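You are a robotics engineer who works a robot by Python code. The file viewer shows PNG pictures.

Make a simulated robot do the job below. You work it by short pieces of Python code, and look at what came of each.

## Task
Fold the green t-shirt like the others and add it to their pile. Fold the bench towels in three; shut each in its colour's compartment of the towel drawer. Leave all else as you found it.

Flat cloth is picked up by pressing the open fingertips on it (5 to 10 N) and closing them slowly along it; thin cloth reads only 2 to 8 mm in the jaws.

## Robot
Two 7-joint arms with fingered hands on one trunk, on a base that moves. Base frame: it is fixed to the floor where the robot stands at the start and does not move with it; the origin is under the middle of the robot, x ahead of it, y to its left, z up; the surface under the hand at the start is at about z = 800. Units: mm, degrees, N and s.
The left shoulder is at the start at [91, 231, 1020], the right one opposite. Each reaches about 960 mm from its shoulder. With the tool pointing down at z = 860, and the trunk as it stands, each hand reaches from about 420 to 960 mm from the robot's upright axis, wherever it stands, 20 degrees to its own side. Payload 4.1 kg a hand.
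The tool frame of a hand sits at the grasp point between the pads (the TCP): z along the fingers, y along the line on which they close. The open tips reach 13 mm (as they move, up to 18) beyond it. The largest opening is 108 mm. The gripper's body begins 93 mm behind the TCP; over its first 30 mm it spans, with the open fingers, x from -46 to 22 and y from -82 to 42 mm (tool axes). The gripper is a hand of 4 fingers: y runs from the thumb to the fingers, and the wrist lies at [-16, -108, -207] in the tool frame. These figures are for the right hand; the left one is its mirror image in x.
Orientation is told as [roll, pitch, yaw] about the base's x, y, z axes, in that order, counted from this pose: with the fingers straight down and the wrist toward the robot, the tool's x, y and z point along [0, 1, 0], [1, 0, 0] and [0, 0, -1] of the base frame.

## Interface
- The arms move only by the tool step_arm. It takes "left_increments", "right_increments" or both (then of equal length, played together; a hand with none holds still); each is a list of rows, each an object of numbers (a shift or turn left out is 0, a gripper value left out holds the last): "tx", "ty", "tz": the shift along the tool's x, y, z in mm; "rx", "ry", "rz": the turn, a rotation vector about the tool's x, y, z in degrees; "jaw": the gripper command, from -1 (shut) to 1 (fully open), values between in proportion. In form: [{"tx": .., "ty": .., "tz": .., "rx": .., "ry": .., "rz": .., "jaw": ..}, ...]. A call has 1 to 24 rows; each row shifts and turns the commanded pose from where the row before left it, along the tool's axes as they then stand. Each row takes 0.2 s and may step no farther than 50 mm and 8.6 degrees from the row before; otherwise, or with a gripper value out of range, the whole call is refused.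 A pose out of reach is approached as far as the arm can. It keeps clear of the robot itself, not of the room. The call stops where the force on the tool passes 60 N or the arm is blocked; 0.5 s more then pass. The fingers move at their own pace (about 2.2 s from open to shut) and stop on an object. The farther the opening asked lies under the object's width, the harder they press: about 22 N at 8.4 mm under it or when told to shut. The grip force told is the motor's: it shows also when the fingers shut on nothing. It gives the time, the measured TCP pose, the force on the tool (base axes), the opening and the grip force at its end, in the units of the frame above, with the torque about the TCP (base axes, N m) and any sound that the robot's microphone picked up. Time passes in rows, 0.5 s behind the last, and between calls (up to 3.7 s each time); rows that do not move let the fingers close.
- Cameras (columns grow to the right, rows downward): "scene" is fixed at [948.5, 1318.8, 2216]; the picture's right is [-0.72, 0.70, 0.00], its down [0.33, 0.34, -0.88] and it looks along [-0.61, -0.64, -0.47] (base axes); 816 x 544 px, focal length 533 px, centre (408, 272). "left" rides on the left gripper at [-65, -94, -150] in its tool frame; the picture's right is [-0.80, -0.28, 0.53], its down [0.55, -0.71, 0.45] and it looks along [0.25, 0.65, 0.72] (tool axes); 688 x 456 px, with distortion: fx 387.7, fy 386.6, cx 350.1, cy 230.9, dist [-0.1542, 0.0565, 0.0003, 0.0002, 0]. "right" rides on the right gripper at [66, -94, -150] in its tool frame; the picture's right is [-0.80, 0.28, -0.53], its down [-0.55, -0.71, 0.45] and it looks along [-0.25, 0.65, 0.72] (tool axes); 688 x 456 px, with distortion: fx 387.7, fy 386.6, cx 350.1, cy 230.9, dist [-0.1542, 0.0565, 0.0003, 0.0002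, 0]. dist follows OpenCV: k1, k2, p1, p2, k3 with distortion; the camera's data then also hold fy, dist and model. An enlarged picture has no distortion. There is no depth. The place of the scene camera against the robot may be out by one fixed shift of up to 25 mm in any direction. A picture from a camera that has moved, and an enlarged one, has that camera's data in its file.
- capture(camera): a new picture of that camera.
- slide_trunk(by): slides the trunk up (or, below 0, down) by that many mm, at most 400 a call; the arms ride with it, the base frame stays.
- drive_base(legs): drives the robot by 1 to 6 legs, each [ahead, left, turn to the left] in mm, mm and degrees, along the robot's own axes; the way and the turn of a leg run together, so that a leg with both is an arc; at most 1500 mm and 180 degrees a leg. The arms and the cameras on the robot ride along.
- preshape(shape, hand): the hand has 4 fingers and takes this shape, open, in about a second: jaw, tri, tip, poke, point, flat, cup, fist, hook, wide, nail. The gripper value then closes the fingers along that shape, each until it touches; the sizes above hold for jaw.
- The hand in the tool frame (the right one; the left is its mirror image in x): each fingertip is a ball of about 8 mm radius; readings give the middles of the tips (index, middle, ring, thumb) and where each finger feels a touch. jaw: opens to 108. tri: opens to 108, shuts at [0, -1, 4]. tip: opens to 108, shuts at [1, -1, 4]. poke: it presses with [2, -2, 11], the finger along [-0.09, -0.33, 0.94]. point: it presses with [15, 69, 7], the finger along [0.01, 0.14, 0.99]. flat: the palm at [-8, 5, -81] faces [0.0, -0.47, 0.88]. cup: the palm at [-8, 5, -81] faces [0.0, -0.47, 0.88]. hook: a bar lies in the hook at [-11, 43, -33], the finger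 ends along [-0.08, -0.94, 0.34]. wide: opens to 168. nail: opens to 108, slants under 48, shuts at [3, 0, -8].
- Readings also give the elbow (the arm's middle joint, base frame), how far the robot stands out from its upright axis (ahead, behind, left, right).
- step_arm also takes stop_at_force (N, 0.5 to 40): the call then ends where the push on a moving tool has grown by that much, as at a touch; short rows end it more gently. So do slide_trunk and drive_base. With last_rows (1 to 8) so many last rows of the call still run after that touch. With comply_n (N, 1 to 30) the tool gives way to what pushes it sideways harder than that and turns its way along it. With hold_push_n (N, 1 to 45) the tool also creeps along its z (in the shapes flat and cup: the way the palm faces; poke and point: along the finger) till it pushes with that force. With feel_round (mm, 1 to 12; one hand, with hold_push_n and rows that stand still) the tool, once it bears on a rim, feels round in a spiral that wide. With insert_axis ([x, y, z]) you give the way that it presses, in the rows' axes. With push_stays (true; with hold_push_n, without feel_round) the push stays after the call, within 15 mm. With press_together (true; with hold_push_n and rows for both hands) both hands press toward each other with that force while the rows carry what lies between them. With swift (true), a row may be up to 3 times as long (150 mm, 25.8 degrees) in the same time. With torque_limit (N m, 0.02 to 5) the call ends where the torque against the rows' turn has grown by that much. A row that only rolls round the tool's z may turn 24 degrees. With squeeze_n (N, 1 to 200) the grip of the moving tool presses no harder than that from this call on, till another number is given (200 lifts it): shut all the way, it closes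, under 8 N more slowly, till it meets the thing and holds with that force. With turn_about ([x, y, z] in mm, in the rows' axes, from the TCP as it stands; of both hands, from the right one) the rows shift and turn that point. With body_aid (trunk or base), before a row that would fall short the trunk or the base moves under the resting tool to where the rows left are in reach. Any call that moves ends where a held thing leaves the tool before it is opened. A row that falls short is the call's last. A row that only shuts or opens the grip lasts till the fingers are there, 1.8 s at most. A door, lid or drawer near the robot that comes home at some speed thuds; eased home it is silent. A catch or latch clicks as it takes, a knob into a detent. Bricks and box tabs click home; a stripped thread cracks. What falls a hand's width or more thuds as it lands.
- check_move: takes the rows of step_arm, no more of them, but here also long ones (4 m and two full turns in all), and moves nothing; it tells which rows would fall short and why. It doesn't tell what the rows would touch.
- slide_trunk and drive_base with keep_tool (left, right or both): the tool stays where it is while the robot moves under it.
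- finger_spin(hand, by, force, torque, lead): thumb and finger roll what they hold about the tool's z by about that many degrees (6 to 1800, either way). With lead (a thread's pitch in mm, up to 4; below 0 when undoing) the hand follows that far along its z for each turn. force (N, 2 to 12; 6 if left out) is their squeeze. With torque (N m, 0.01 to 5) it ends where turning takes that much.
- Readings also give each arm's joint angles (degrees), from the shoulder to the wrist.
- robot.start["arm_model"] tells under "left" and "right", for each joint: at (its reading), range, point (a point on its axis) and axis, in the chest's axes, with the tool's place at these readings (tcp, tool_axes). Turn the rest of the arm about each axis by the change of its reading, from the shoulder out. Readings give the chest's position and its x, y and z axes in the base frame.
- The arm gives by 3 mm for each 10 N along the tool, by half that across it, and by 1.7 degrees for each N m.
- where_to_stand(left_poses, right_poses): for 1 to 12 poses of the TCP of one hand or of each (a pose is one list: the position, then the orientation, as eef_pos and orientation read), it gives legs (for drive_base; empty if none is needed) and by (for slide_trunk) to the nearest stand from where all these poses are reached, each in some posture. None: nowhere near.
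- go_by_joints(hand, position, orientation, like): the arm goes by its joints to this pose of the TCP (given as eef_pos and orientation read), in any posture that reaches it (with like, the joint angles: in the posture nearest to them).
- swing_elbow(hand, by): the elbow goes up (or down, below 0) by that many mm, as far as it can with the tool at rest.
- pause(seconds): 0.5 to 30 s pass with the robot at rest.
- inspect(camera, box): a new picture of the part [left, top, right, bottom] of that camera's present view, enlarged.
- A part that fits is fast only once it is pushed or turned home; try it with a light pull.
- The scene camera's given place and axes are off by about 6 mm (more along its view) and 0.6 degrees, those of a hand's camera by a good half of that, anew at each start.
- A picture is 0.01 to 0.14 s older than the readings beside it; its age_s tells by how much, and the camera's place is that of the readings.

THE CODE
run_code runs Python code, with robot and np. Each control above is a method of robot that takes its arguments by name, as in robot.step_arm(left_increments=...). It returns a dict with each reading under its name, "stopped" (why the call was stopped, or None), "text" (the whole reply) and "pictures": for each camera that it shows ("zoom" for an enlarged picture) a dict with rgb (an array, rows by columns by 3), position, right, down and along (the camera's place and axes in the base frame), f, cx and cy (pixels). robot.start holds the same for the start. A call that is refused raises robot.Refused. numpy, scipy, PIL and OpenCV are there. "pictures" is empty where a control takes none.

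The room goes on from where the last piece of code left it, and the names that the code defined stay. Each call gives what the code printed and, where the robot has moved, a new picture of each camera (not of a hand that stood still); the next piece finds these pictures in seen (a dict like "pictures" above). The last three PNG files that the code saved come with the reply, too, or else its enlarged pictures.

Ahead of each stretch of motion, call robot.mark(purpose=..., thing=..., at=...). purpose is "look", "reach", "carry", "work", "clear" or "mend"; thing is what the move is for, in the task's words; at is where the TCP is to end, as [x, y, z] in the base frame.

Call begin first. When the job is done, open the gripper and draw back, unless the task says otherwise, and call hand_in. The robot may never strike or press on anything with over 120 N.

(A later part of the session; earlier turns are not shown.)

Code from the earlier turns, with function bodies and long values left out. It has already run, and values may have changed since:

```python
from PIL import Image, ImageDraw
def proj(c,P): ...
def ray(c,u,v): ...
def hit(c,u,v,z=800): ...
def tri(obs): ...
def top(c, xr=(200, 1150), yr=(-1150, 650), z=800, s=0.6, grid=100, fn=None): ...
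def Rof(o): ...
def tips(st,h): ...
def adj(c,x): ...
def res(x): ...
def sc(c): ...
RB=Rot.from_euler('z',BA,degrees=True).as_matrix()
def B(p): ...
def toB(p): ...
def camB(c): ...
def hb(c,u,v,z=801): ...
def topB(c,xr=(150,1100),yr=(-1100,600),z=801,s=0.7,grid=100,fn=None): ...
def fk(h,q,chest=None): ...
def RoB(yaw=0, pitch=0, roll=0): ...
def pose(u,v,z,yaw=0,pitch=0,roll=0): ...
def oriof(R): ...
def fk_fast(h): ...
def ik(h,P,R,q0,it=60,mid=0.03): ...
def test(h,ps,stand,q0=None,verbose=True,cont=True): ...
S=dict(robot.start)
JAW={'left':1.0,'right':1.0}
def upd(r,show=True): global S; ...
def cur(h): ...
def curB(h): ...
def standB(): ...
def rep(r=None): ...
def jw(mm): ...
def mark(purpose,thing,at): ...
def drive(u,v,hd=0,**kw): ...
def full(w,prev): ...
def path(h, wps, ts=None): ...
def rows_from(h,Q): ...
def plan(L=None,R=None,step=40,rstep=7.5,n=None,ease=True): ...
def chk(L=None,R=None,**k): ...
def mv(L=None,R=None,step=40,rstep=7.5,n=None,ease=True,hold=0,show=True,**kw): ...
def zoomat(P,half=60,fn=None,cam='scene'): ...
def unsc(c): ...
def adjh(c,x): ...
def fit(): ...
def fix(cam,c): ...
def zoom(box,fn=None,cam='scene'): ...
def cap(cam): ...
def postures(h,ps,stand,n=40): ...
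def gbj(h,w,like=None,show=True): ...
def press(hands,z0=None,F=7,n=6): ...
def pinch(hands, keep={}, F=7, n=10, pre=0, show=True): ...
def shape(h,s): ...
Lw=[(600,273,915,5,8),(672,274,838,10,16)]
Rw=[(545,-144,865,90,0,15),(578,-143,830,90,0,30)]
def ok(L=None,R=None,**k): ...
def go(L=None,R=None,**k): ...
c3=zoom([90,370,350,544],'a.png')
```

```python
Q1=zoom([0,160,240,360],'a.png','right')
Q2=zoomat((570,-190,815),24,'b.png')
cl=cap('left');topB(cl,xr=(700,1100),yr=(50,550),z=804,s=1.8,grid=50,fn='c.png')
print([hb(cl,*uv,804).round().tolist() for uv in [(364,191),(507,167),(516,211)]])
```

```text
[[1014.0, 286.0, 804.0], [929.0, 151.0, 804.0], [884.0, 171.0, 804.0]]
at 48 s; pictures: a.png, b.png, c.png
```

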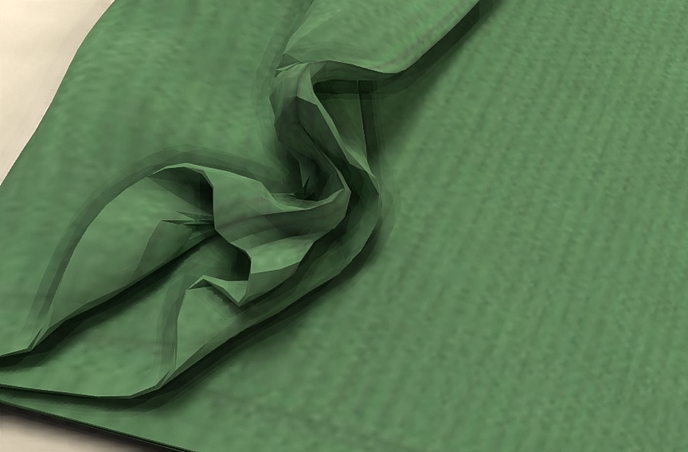

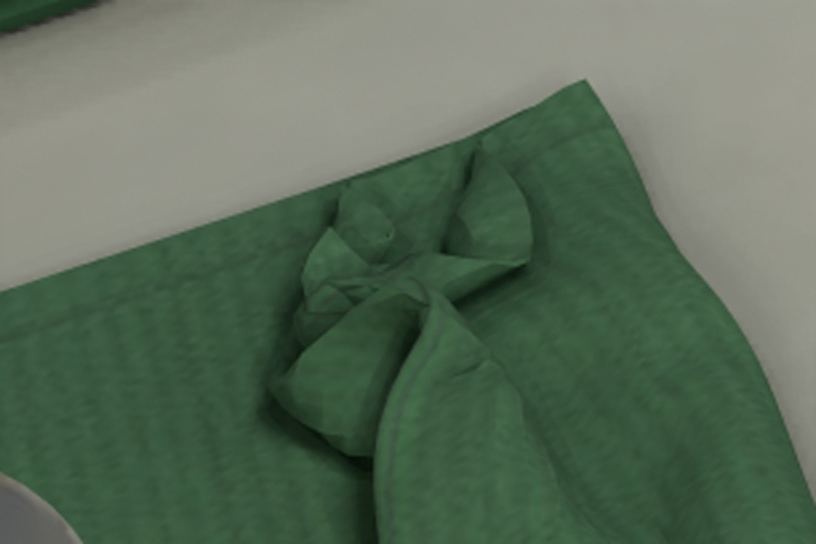

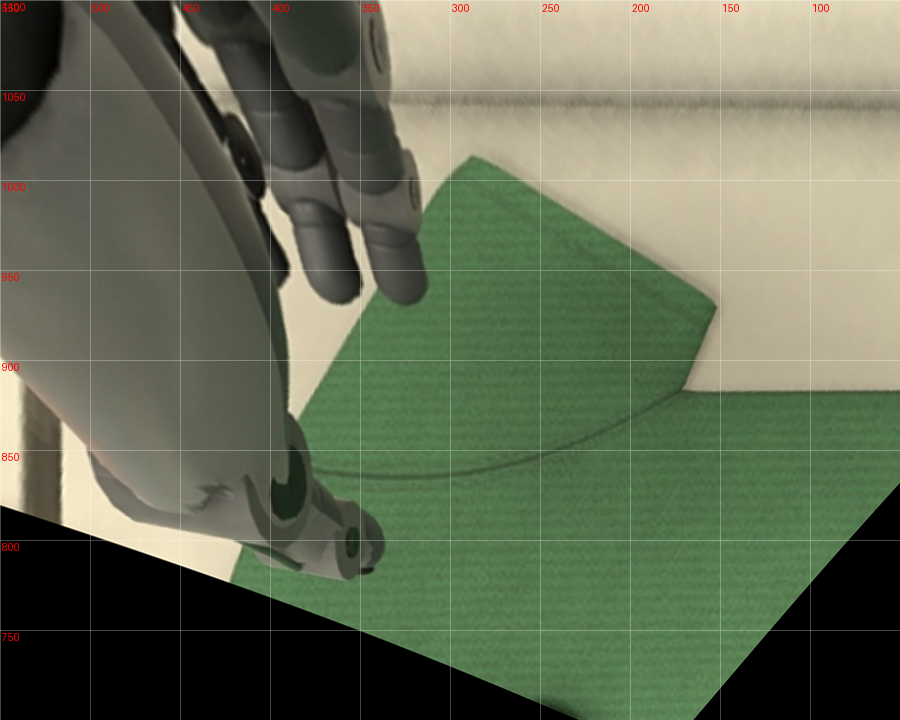

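```python
def epi(c1,uv,c2,fn=None,zs=range(800,860,10),im=None):
    im=im or Image.fromarray(c2['rgb']);d=ImageDraw.Draw(im)
    pts=[proj(c2,hit(c1,*uv,zz)) for zz in zs]
    d.line([tuple(p) for p in pts],fill='red')
    for p,zz in zip(pts,zs): d.text(tuple(p),str(zz),fill='yellow')
    if fn: im.save(fn)
    return im
im=None
for uv in [(349,197),(290,68),(243,303),(205,170),(380,205)]: im=epi(Q1,uv,Q2,im=im,zs=range(805,846,10))
im.save('a.png')
def T(*obs):
    P,e=tri([(c,*uv) for c,uv in obs]);return toB(P).round(1),np.round(e,1)
print(T((Q1,(349,197)),(Q2,(308,288))),T((Q1,(290,68)),(Q2,(420,290))),T((Q1,(243,303)),(Q2,(330,230))),T((Q1,(205,170)),(Q2,(527,263))),T((Q1,(380,205)),(Q2,(275,385))))
```

```text
(array([ 594. , -170.5,  837.5]), array([1.8, 1.8])) (array([ 568.1, -143.5,  849.5]), array([2.5, 2.5])) (array([ 584.1, -205.8,  823. ]), array([0.1, 0.1])) (array([ 551.2, -171.4,  821.5]), array([4.8, 4.8])) (array([ 603.7, -161.9,  821.1]), array([0.4, 0.4]))
at 48 s; pictures: a.png
```

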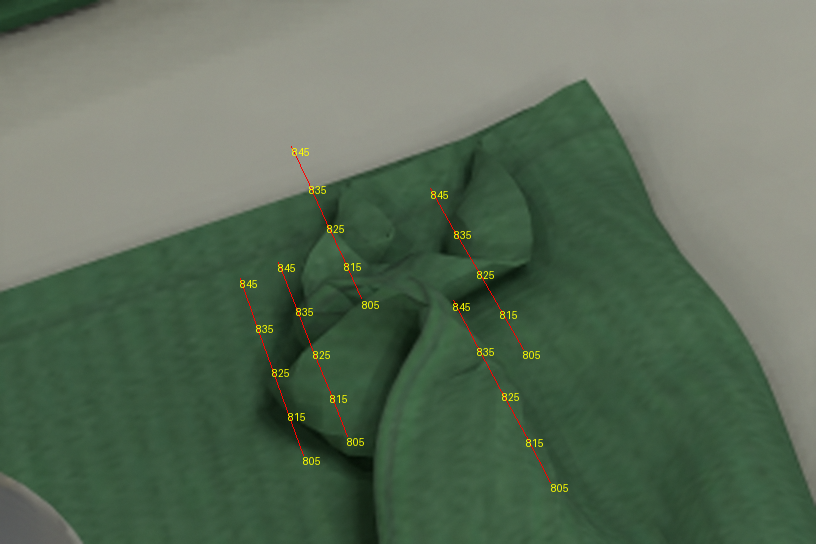

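```python
mark('mend','green t-shirt',(591,-170,828))
go(R=[(620,-178,900,55,0,0,50),(591,-171,862,48,0,0,44),(590,-170,829,48,0,0,44)],step=35,hold=1)
zoom([230,210,470,400],'a.png','right');zoomat((580,-170,825),28,'b.png')
```

```text
L [790.7, 280.7, 959.9, 0.1, 0.3, -0.5] F [-0.2, 0.4, -1.0] w 56.7 g 0.0 q [90, 53, -62, 55, -103, 72, -158]
  R [589.1, -170.1, 824.7, 48.0, 0.0, -0.3] F [0.0, 0.3, -0.7] w 46.3 g 0.0 q [75, 75, -70, 122, 82, -49, 20]
  t 50.0 stand [-25.8, 30.1, 991.8, -0.1]
at 50 s; pictures: scene, right, a.png, b.png
```

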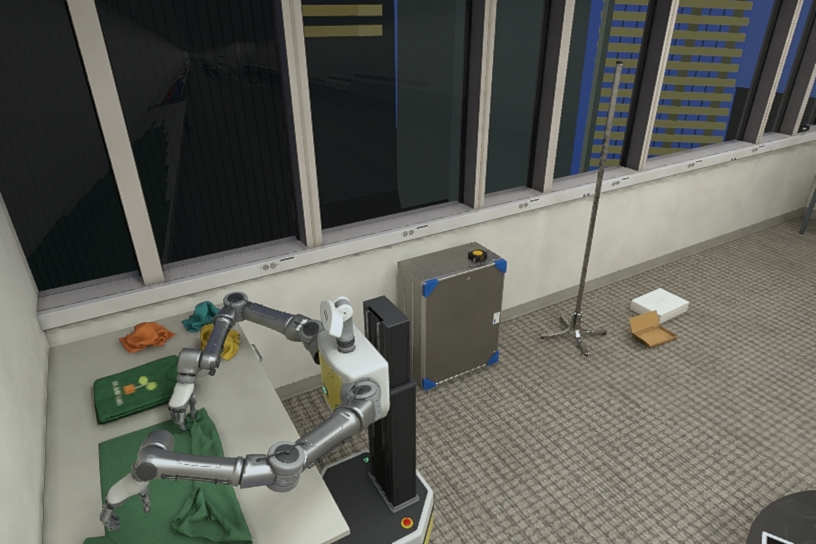

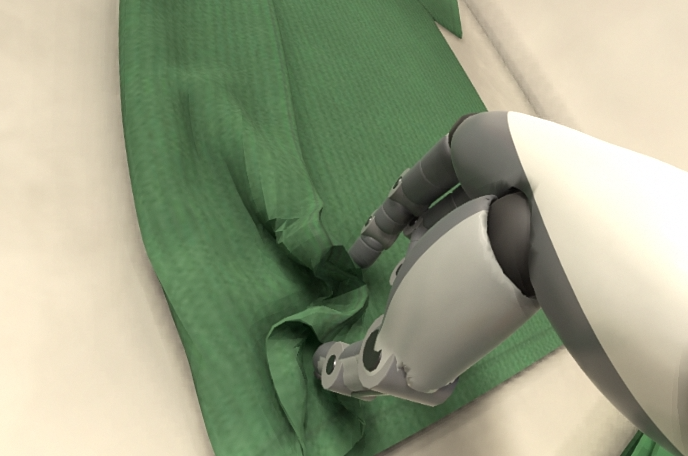

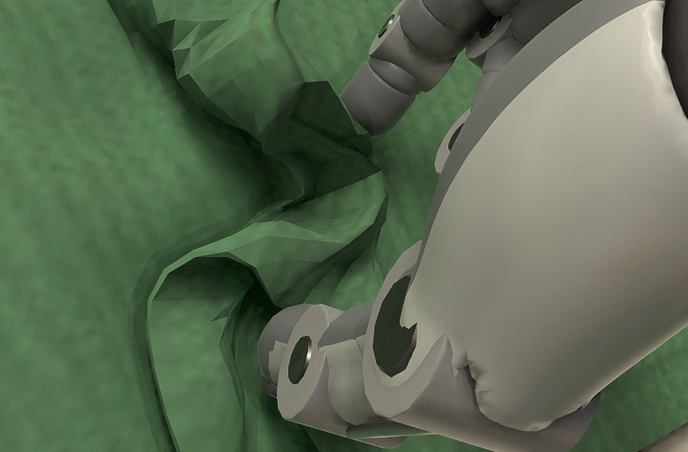

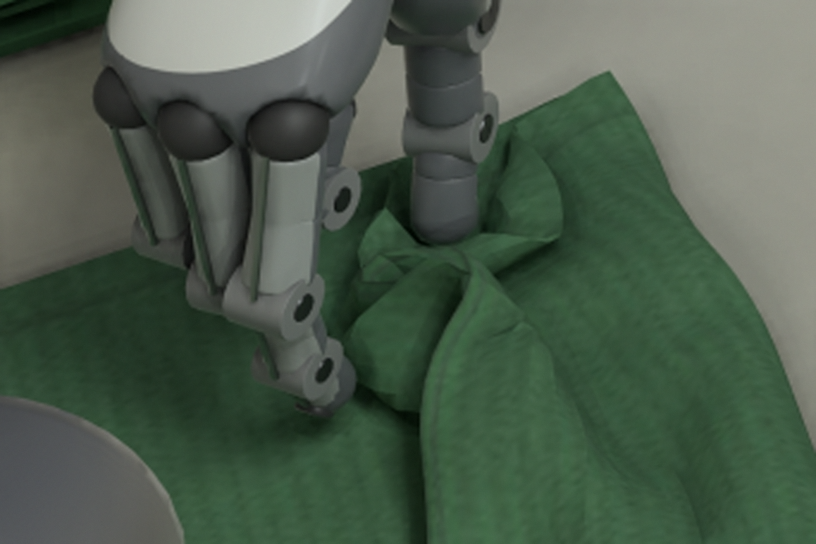

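```python
def close(hands,sq=None,n=6,show=True,to=0):
    kw={}
    for h in hands:
        w0=(JAW[h]+1)*54;kw[h+'_increments']=[dict(jaw=jw(w0+(to-w0)*(i+1)/n)) for i in range(n)]+[dict(jaw=jw(to))];JAW[h]=jw(to)
    if sq: kw['squeeze_n']=sq
    return upd(robot.step_arm(**kw),show)
close(['right'],12,n=4)
go(R=[(600,-195,832,48),(616,-228,824,48)],step=15,hold=1)
zoom([130,180,470,456],'a.png','right');zoomat((580,-200,825),34,'b.png')
```

```text
L [790.7, 280.7, 959.9, 0.1, 0.3, -0.5] F [-0.6, -0.0, 0.2] w 56.7 g 0.0 q [90, 53, -62, 55, -103, 72, -158]
  R [589.3, -169.8, 824.8, 48.0, 0.0, -0.3] F [0.4, 0.4, 0.2] w 14.7 g 11.9 q [75, 75, -70, 122, 82, -49, 20]
  t 52.1 stand [-25.8, 30.1, 991.8, -0.1]
  L [790.7, 280.6, 959.9, 0.1, 0.3, -0.5] F [1.0, 0.1, -1.4] w 56.7 g 0.1 q [90, 53, -62, 55, -103, 72, -158]
  R [614.9, -225.8, 826.1, 48.0, 0.0, -0.3] F [0.3, 0.6, 1.0] w 7.8 g 11.9 q [73, 78, -69, 115, 91, -49, 6]
  t 54.0 stand [-25.8, 30.1, 991.8, -0.1]
at 54 s; pictures: scene, right, a.png, b.png
```

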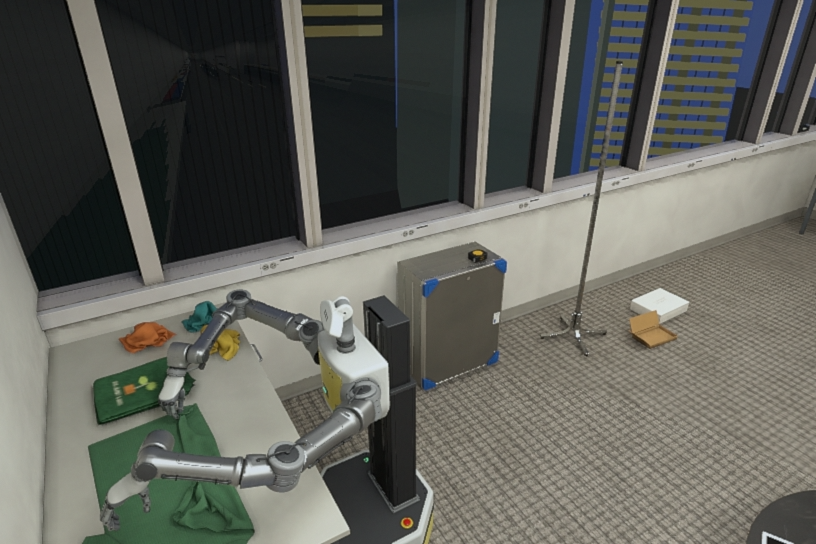

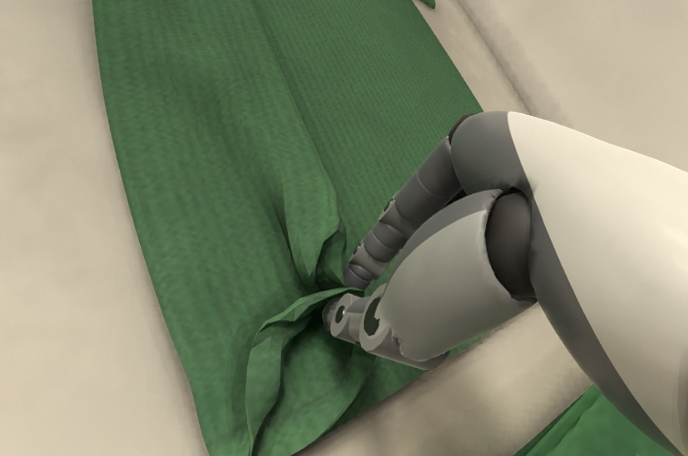

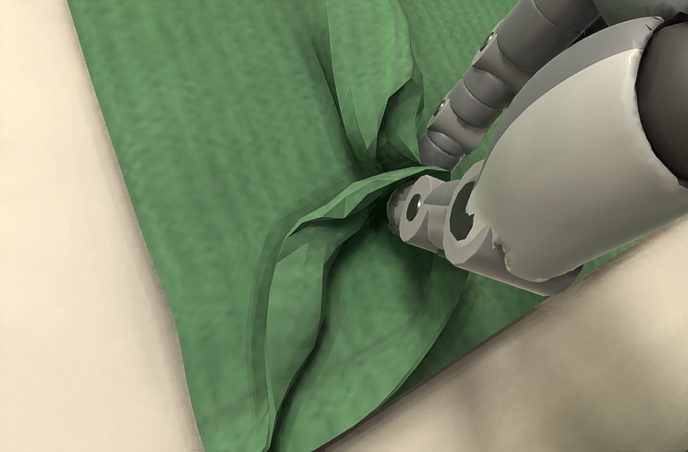

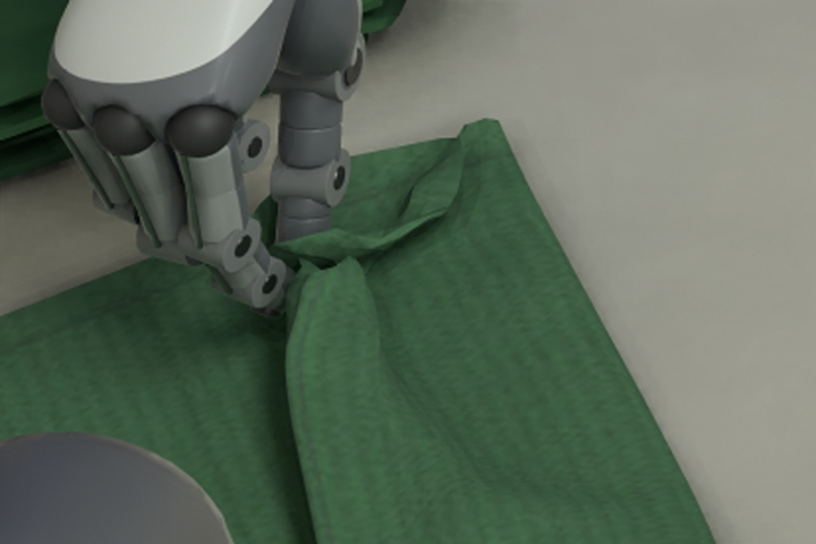

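```python
def smap(fn='b.png',z=808,xr=(400,1060),yr=(-400,520),box=[70,380,330,544],s=1.1):
    c=zoom(box);topB(c,xr=xr,yr=yr,z=z,s=s,grid=50,fn=fn);return c
c3=smap('a.png')
cl=cap('left');topB(cl,xr=(700,1100),yr=(50,550),z=804,s=1.5,grid=50,fn='b.png')
```

```text
at 54 s; pictures: a.png, b.png
```

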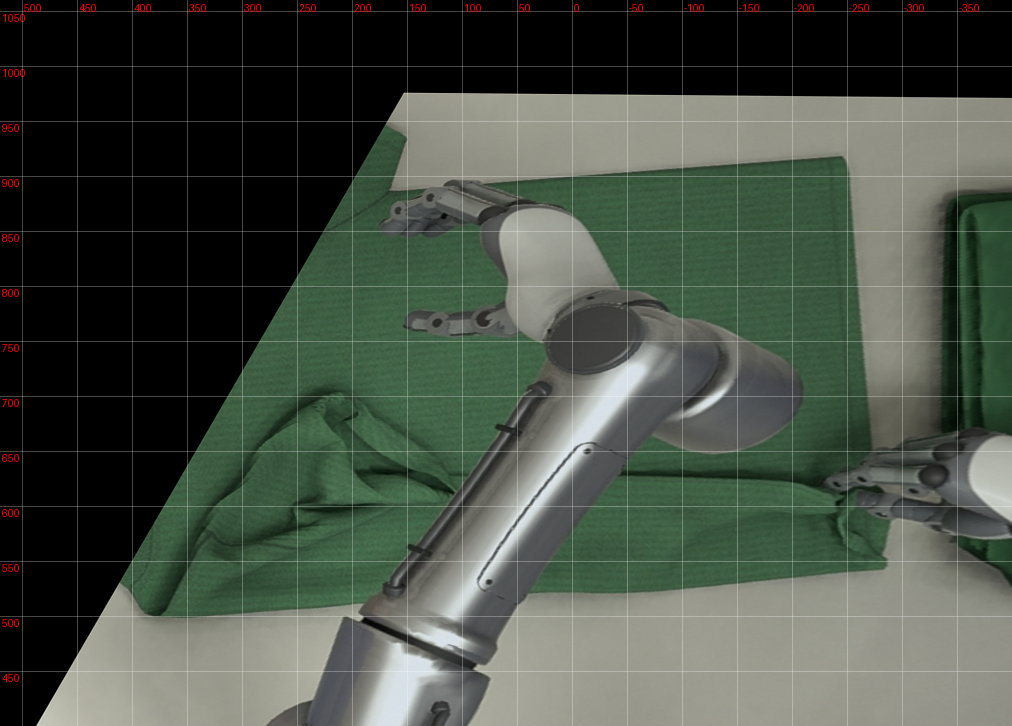

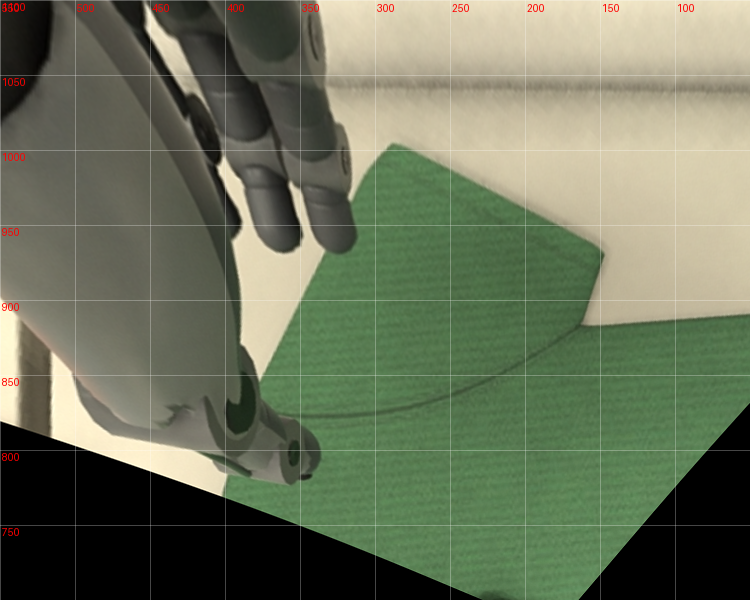

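```python
mark('clear','green t-shirt',(720,-220,920))
go(R=[(615,-226,826,48,0,0,20),(615,-227,830,48,0,0,40),(622,-228,875,46,0,0,48),(720,-225,925,35,0,0,56)],step=30,hold=1)
zoom([0,100,400,400],'a.png','right');zoomat((590,-210,825),34,'b.png')
```

```text
L [790.9, 280.6, 960.4, 0.1, 0.2, -0.5] F [-0.4, -0.5, -0.1] w 56.7 g 0.1 q [90, 53, -62, 55, -103, 72, -157]
  R [721.0, -229.9, 924.7, 34.8, 0.3, 0.3] F [0.6, -0.4, -0.3] w 53.3 g 0.1 q [86, 67, -68, 92, 94, -60, 11]
  t 56.6 stand [-25.8, 30.1, 994.7, -0.1]
at 57 s; pictures: scene, right, a.png, b.png
```

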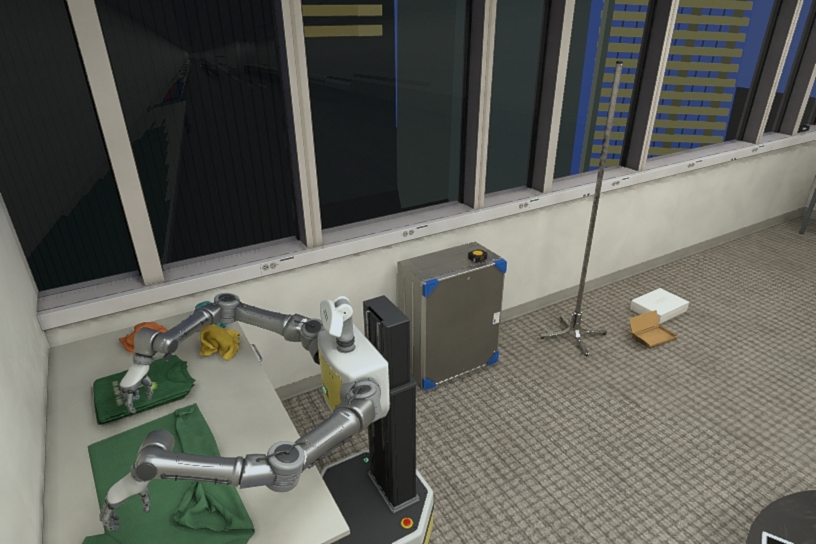

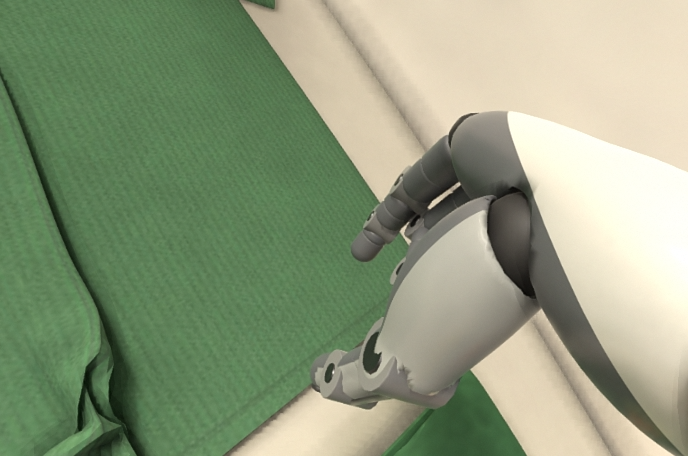

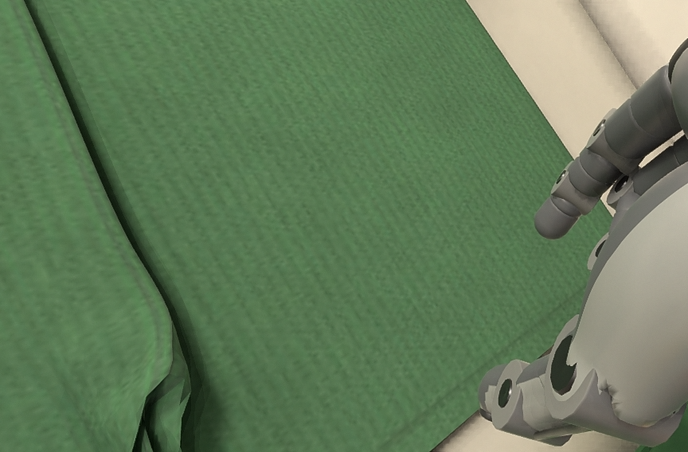

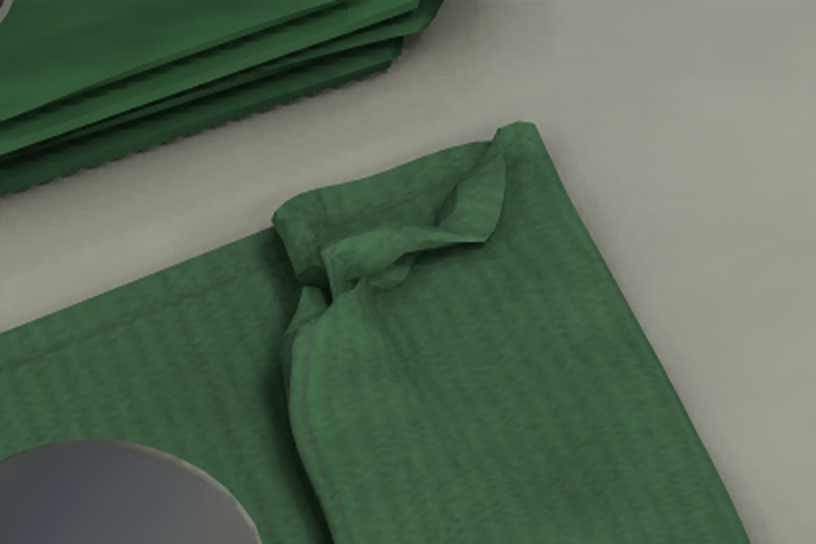

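```python
c=zoomat((900,-240,804),35,'a.png')
mark('reach','green t-shirt',(968,276,830))
shape('left','tip')
drive(95,25,0,stop_at_force=15)
```

```text
left tip [[-0.5, 60.5, 3.4], [10.2, -4.4, -49.1], [27.8, -8.7, -55.6], [7.1, -61.2, 1.6]] 101.8
  L [909.9, 278.6, 959.7, 0.1, 0.2, -0.5] F [0.1, -0.4, 0.5] w 100.1 g 0.0 q [90, 53, -62, 55, -103, 72, -157]
  R [840.3, -233.0, 925.8, 34.9, 0.0, 0.2] F [-0.4, 0.7, 0.8] w 53.8 g 0.0 q [86, 67, -68, 92, 94, -60, 11]
  t 60.7 stand [95.3, 26.1, 993.7, 0.2]
at 61 s; pictures: scene, right, left, a.png
```

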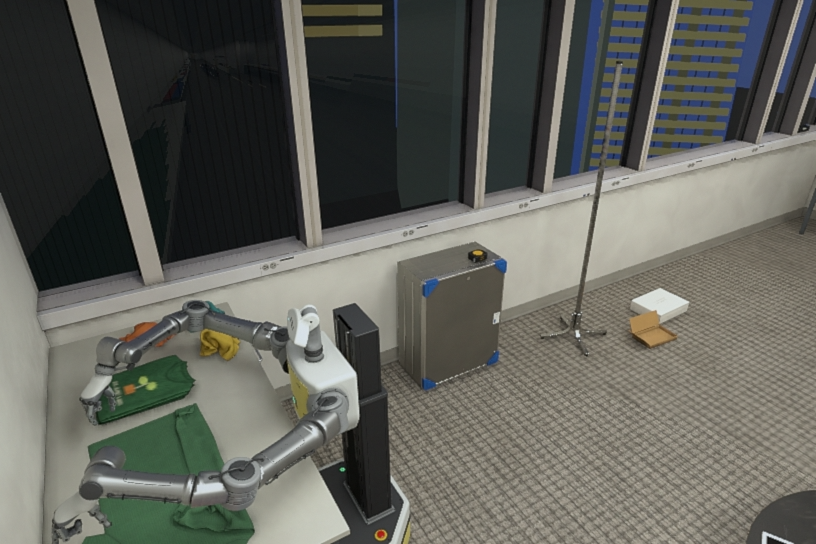

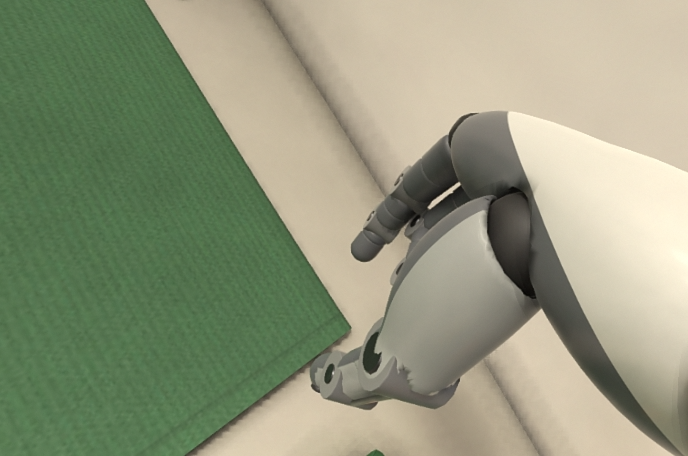

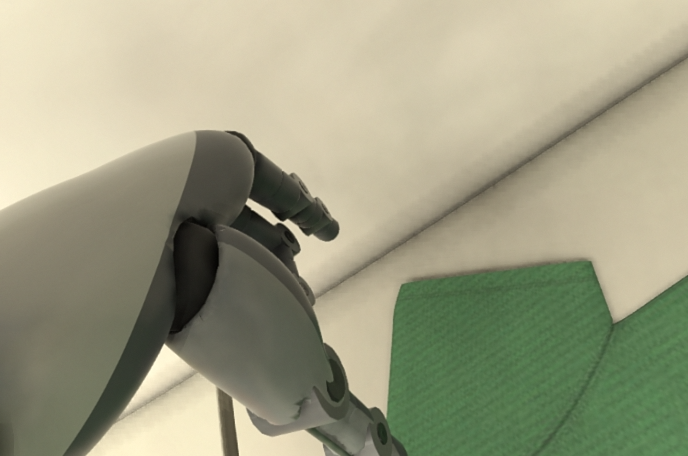

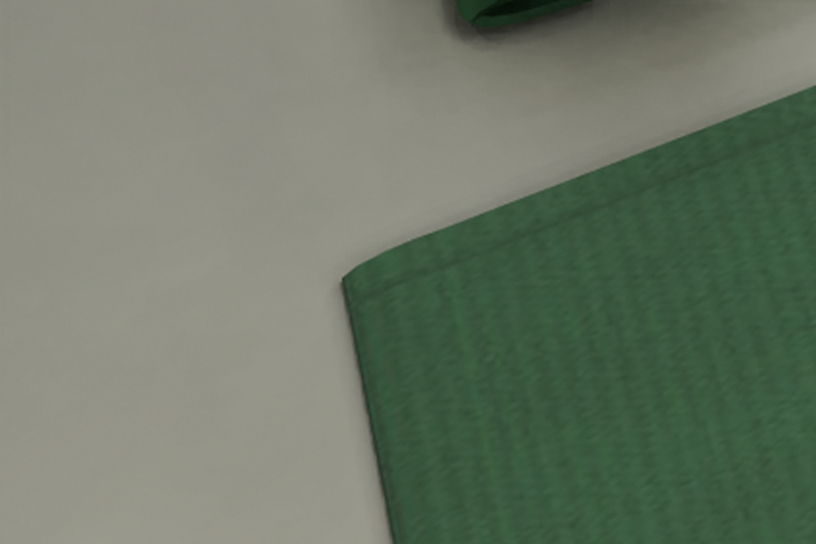

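```python
CMD={}
_upd=upd
def upd(r,show=True):
    CMD.clear();return _upd(r,show)
def meas(h): return np.array(S[h+'_eef_pos'],float),Rof(S[h+'_orientation'])
def cur(h): return CMD[h] if h in CMD else meas(h)
def poseB(p,R):
    o=oriof(RB.T@R);return np.r_[toB(p),o[2],o[1],o[0]]
def curB(h): return poseB(*cur(h))
def rep(r=None):
    if r is not None and r.get('stopped'): print('STOPPED:',r['stopped'])
    if r is not None:
        for l in r['text'].split('\n'):
            if any(w in l.lower() for w in('sound','touch','short','heard','note')): print('  |',l[:300])
    for h in('left','right'):
        print(' ',h[0].upper(),poseB(*meas(h)).round(1).tolist(),'F',toB(S[h+'_contact_force']).round(1).tolist(),'w',S[h+'_width'],'g',S[h+'_finger_force'],'q',np.round(S[h+'_joint angles']).astype(int).tolist())
    print('  t',S['time'],'stand',standB().round(1).tolist())
def mv(L=None,R=None,step=40,rstep=7.5,n=None,ease=True,hold=0,show=True,**kw):
    Qs,rs=plan(L,R,step,rstep,n,ease)
    for h in rs:
        rs[h]+= [dict(jaw=rs[h][-1]['jaw'])]*hold;Qs[h]=np.r_[Qs[h],np.repeat(Qs[h][-1:],hold,0)]
    N=len(next(iter(rs.values())));k=int(np.ceil(N/24));cuts=np.linspace(0,N,k+1).round().astype(int)
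    for a,b in zip(cuts[:-1],cuts[1:]):
        r=robot.step_arm(**{h+'_increments':x[a:b] for h,x in rs.items()},**kw)
        keep=dict(CMD);upd(r,show=False)
        for h in rs: JAW[h]=rs[h][b-1]['jaw']
        if r.get('stopped') or 'short by' in r['text']: break
        if not any(x in kw for x in('hold_push_n','comply_n','body_aid')):
            CMD.update(keep)
            for h in rs: CMD[h]=pose(*Qs[h][b-1][:6])
    if show or r.get('stopped'): rep(r)
    return r
def tipsB(h): return toB(tips(S,h).T).T.round(1)
cl=cap('left');cr=cap('right')
print(hb(cl,401,283,804).round(1),hb(cl,591,261,804).round(1),hb(cr,351,326,804).round(1),hb(c,342,278,804).round(1))
Lw=[(950,276,900,10,0,0,60),(968,276,828,15,-1.5,0,45)];Rw=[(865,-222,890,5,0,0,50),(884,-217,828,-18,-1.5,0,45)]
print(ok(Lw+[(785,265,970,0,-15),(625,255,835,-5,-30)],Rw+[(821,-222,870,-10,-15),(775,-225,828,0,-32)]))
go(Lw,Rw,step=30,hold=1)
print(tipsB('left')[[0,3]],tipsB('right')[[0,3]])
```

```text
[1006.6  288.9  804. ] [932.5 146.2 804. ] [ 918.5 -251.6  804. ] [ 919.9 -251.2  804. ]
True
  L [970.8, 273.4, 828.9, 14.9, -1.5, -0.1] F [-0.4, 0.7, 0.5] w 43.5 g 0.0 q [85, 42, -69, 43, -113, 63, -142]
  R [884.9, -216.0, 827.7, -18.1, -1.5, -0.1] F [-0.0, 0.1, 0.0] w 46.7 g 0.1 q [83, 55, -80, 93, 56, -73, 82]
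  t 66.0 stand [95.2, 26.0, 993.8, 0.2]
[[996.9 280.  825.6]
 [940.4 268.7 825.1]] [[ 913.8 -225.7  824. ]
 [ 854.2 -209.   823.6]]
at 66 s; pictures: scene, right, left
```

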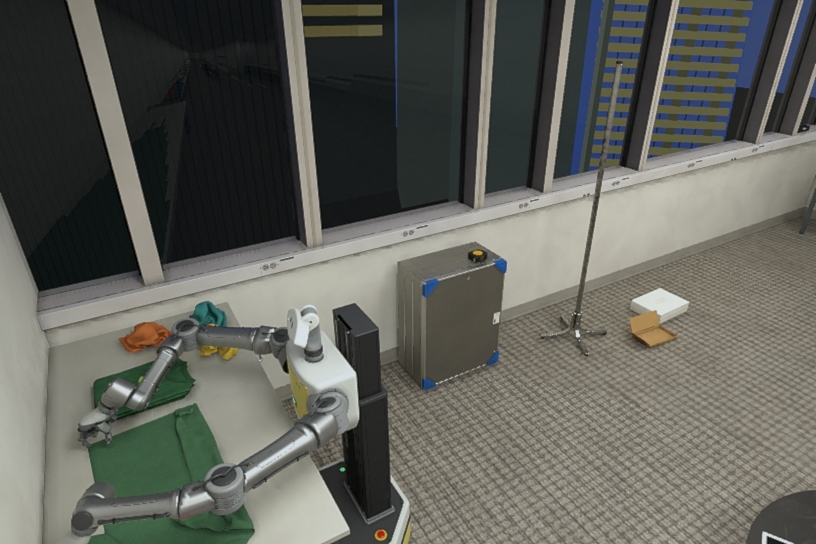

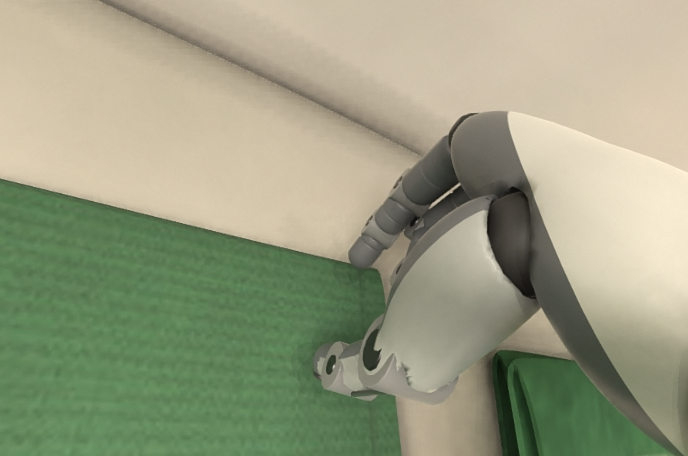

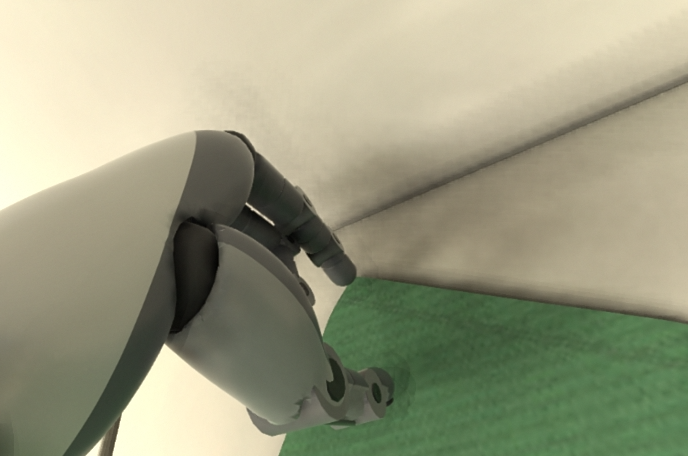

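```python
def pinch(hands,keep={},F=7,n=10,pre=5,sq=12,show=True):
    kw={}
    for h in hands:
        w0=(JAW[h]+1)*54;k=keep.get(h,0)
        kw[h+'_increments']=[dict(jaw=JAW[h])]*pre+[dict(ty=k*(w0-6)/2/n,jaw=jw(w0*(1-(i+1)/n))) for i in range(n)]+[dict(jaw=-1.)]*1
        JAW[h]=-1.
    return upd(robot.step_arm(hold_push_n=F,squeeze_n=sq,**kw),show)
mark('work','green t-shirt',(785,265,970))
mv([(964,279,818)],[(881,-218,818)],n=2,show=False)
pinch(['left','right'],{'left':-1,'right':-1})
print(tipsB('left')[[0,3]],tipsB('right')[[0,3]])
zoom([250,210,470,400],'a.png','left');zoom([230,210,450,400],'b.png','right');zoomat((870,-210,815),30,'c.png')
```

```text
L [946.6, 273.2, 813.0, 14.8, -1.7, -0.5] F [1.9, -0.2, 8.0] w 12.4 g 12.1 q [84, 45, -70, 52, -115, 63, -136]
  R [863.0, -211.1, 813.1, -18.0, -1.7, 0.1] F [1.2, -0.1, 6.7] w 12.3 g 12.1 q [80, 56, -80, 98, 53, -74, 85]
  t 70.6 stand [95.2, 26.0, 994.1, 0.2]
[[956.5 273.2 811.1]
 [940.6 270.4 811.3]] [[ 872.3 -212.1  810.4]
 [ 856.2 -207.   811.6]]
at 71 s; pictures: scene, right, left, a.png, b.png, c.png
```

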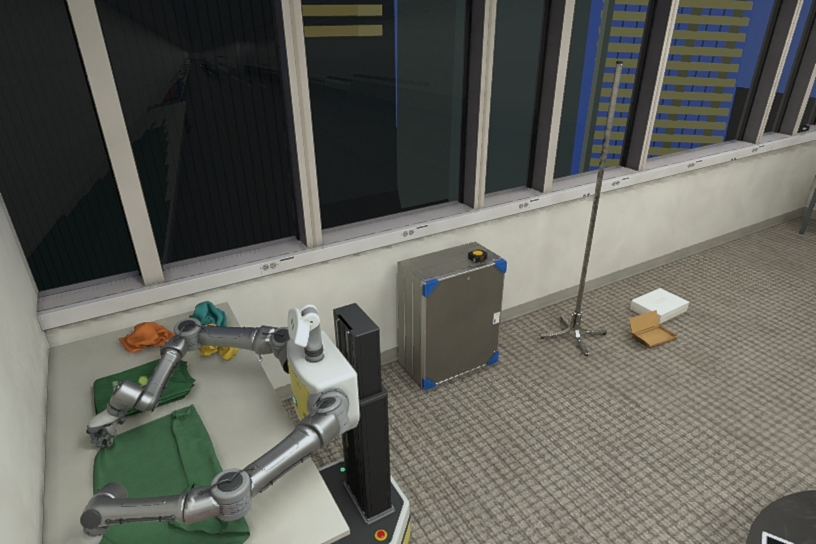

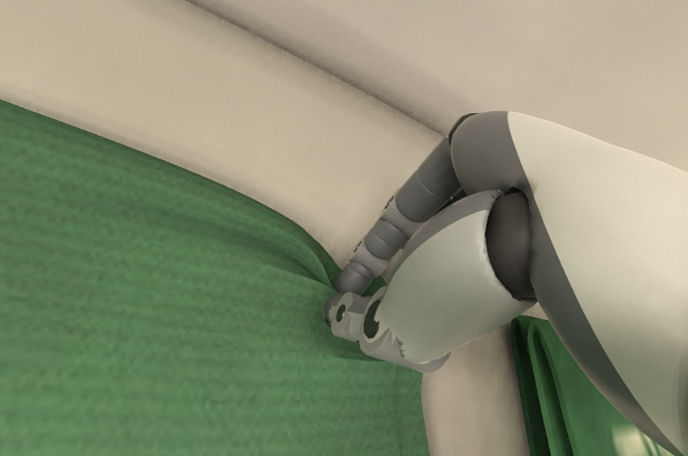

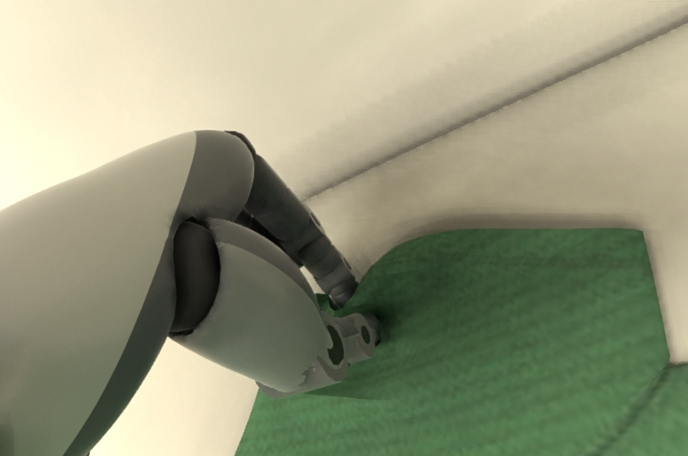

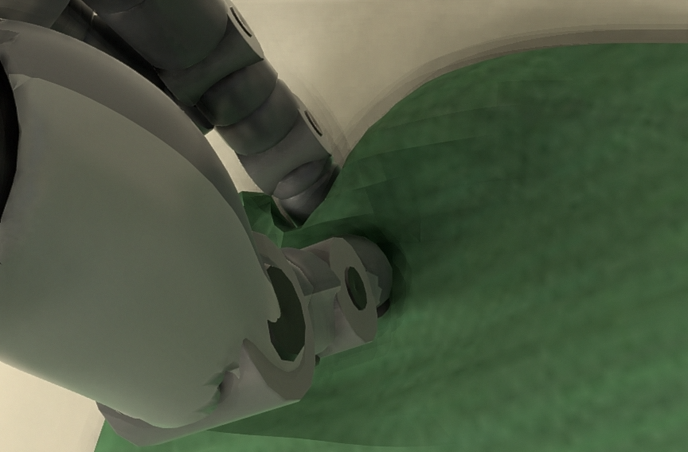

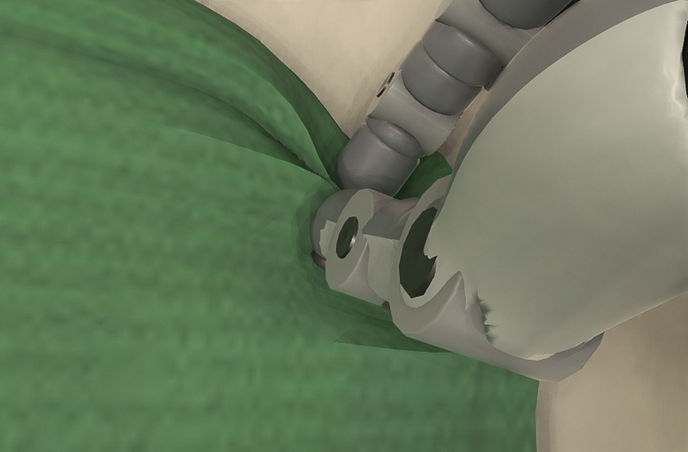

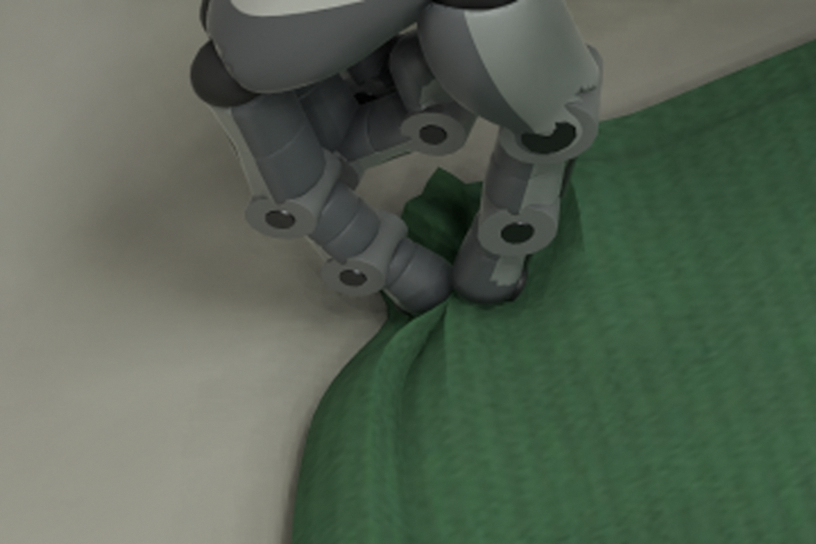

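```python
mv([(938,272,842)],[(858,-212,838)],step=9,hold=1)
print(tipsB('left')[[0,3]],tipsB('right')[[0,3]])
zoom([250,210,470,400],'a.png','left');zoom([230,210,450,400],'b.png','right');zoomat((870,-210,815),30,'c.png')
```

```text
L [936.4, 272.3, 836.4, 14.9, -1.5, -0.1] F [0.8, -0.0, 0.8] w 8.8 g 12.5 q [85, 47, -70, 56, -114, 66, -135]
  R [858.3, -213.4, 830.3, -18.1, -1.4, -0.2] F [0.3, 0.4, -0.7] w 7.1 g 11.4 q [82, 58, -79, 100, 55, -76, 84]
  t 72.1 stand [95.2, 26.0, 993.7, 0.2]
[[946.3 272.4 834.5]
 [930.7 269.7 834.3]] [[ 867.4 -213.7  826. ]
 [ 851.9 -209.6  828.8]]
at 72 s; pictures: scene, right, left, a.png, b.png, c.png
```

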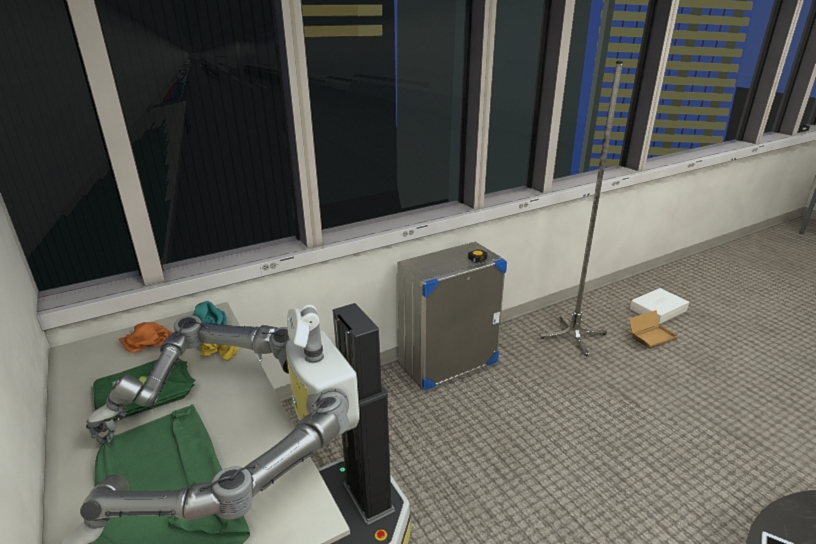

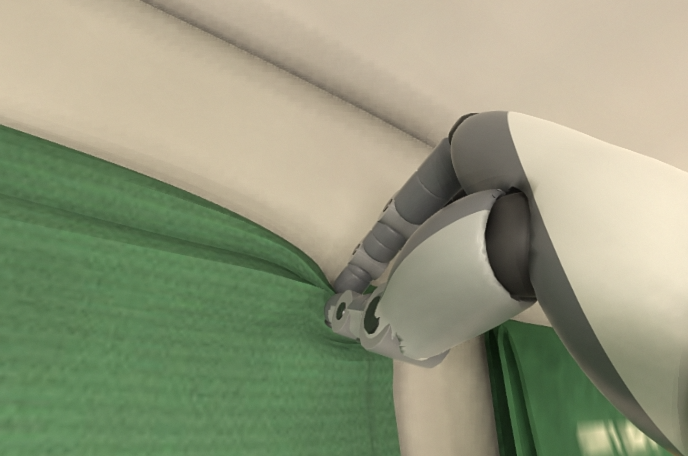

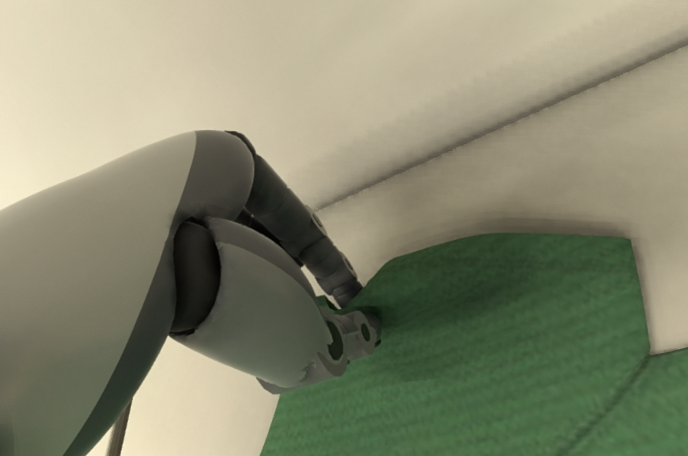

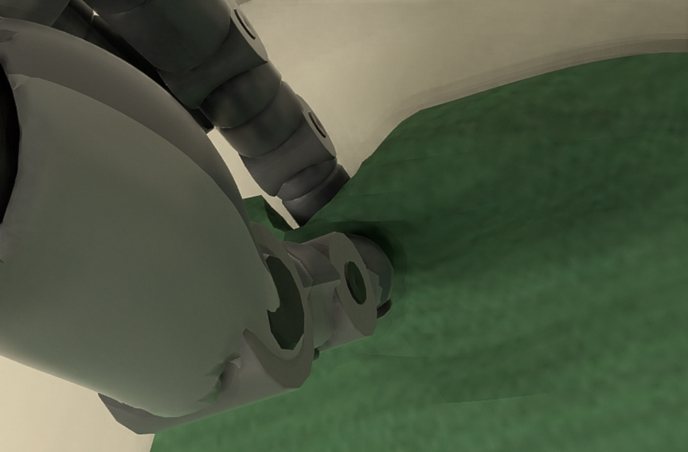

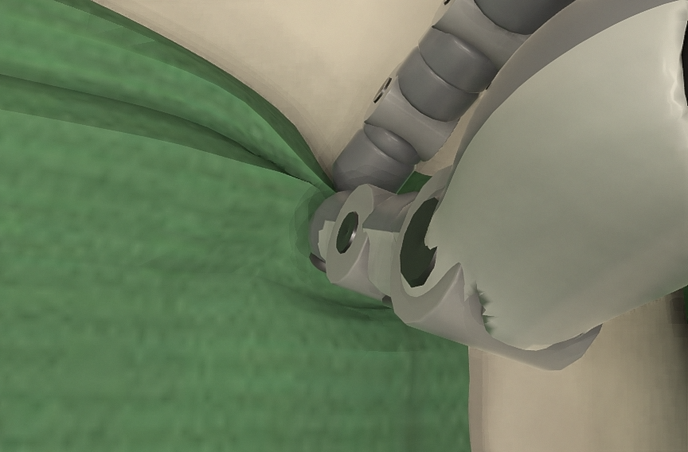

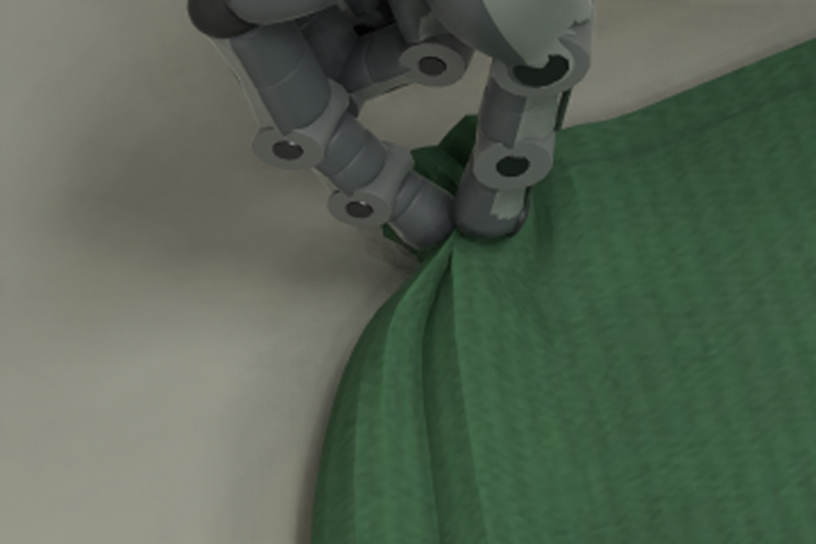

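```python
go([(880,272,905,10,-5),(790,268,965,3,-12)],[(845,-214,850,-14,-6),(820,-216,866,-10,-14)],step=22,hold=1)
c3=smap('a.png')
```

```text
L [790.6, 267.9, 960.9, 3.1, -11.5, -0.1] F [0.1, 0.0, -0.6] w 7.1 g 12.2 q [90, 71, -66, 98, -113, 71, -125]
  R [820.2, -216.6, 862.8, -9.9, -13.6, 0.1] F [-0.4, 1.1, -0.5] w 5.8 g 12.5 q [79, 67, -79, 115, 40, -72, 88]
  t 75.2 stand [95.2, 26.0, 993.2, 0.2]
at 76 s; pictures: scene, right, left, a.png
```

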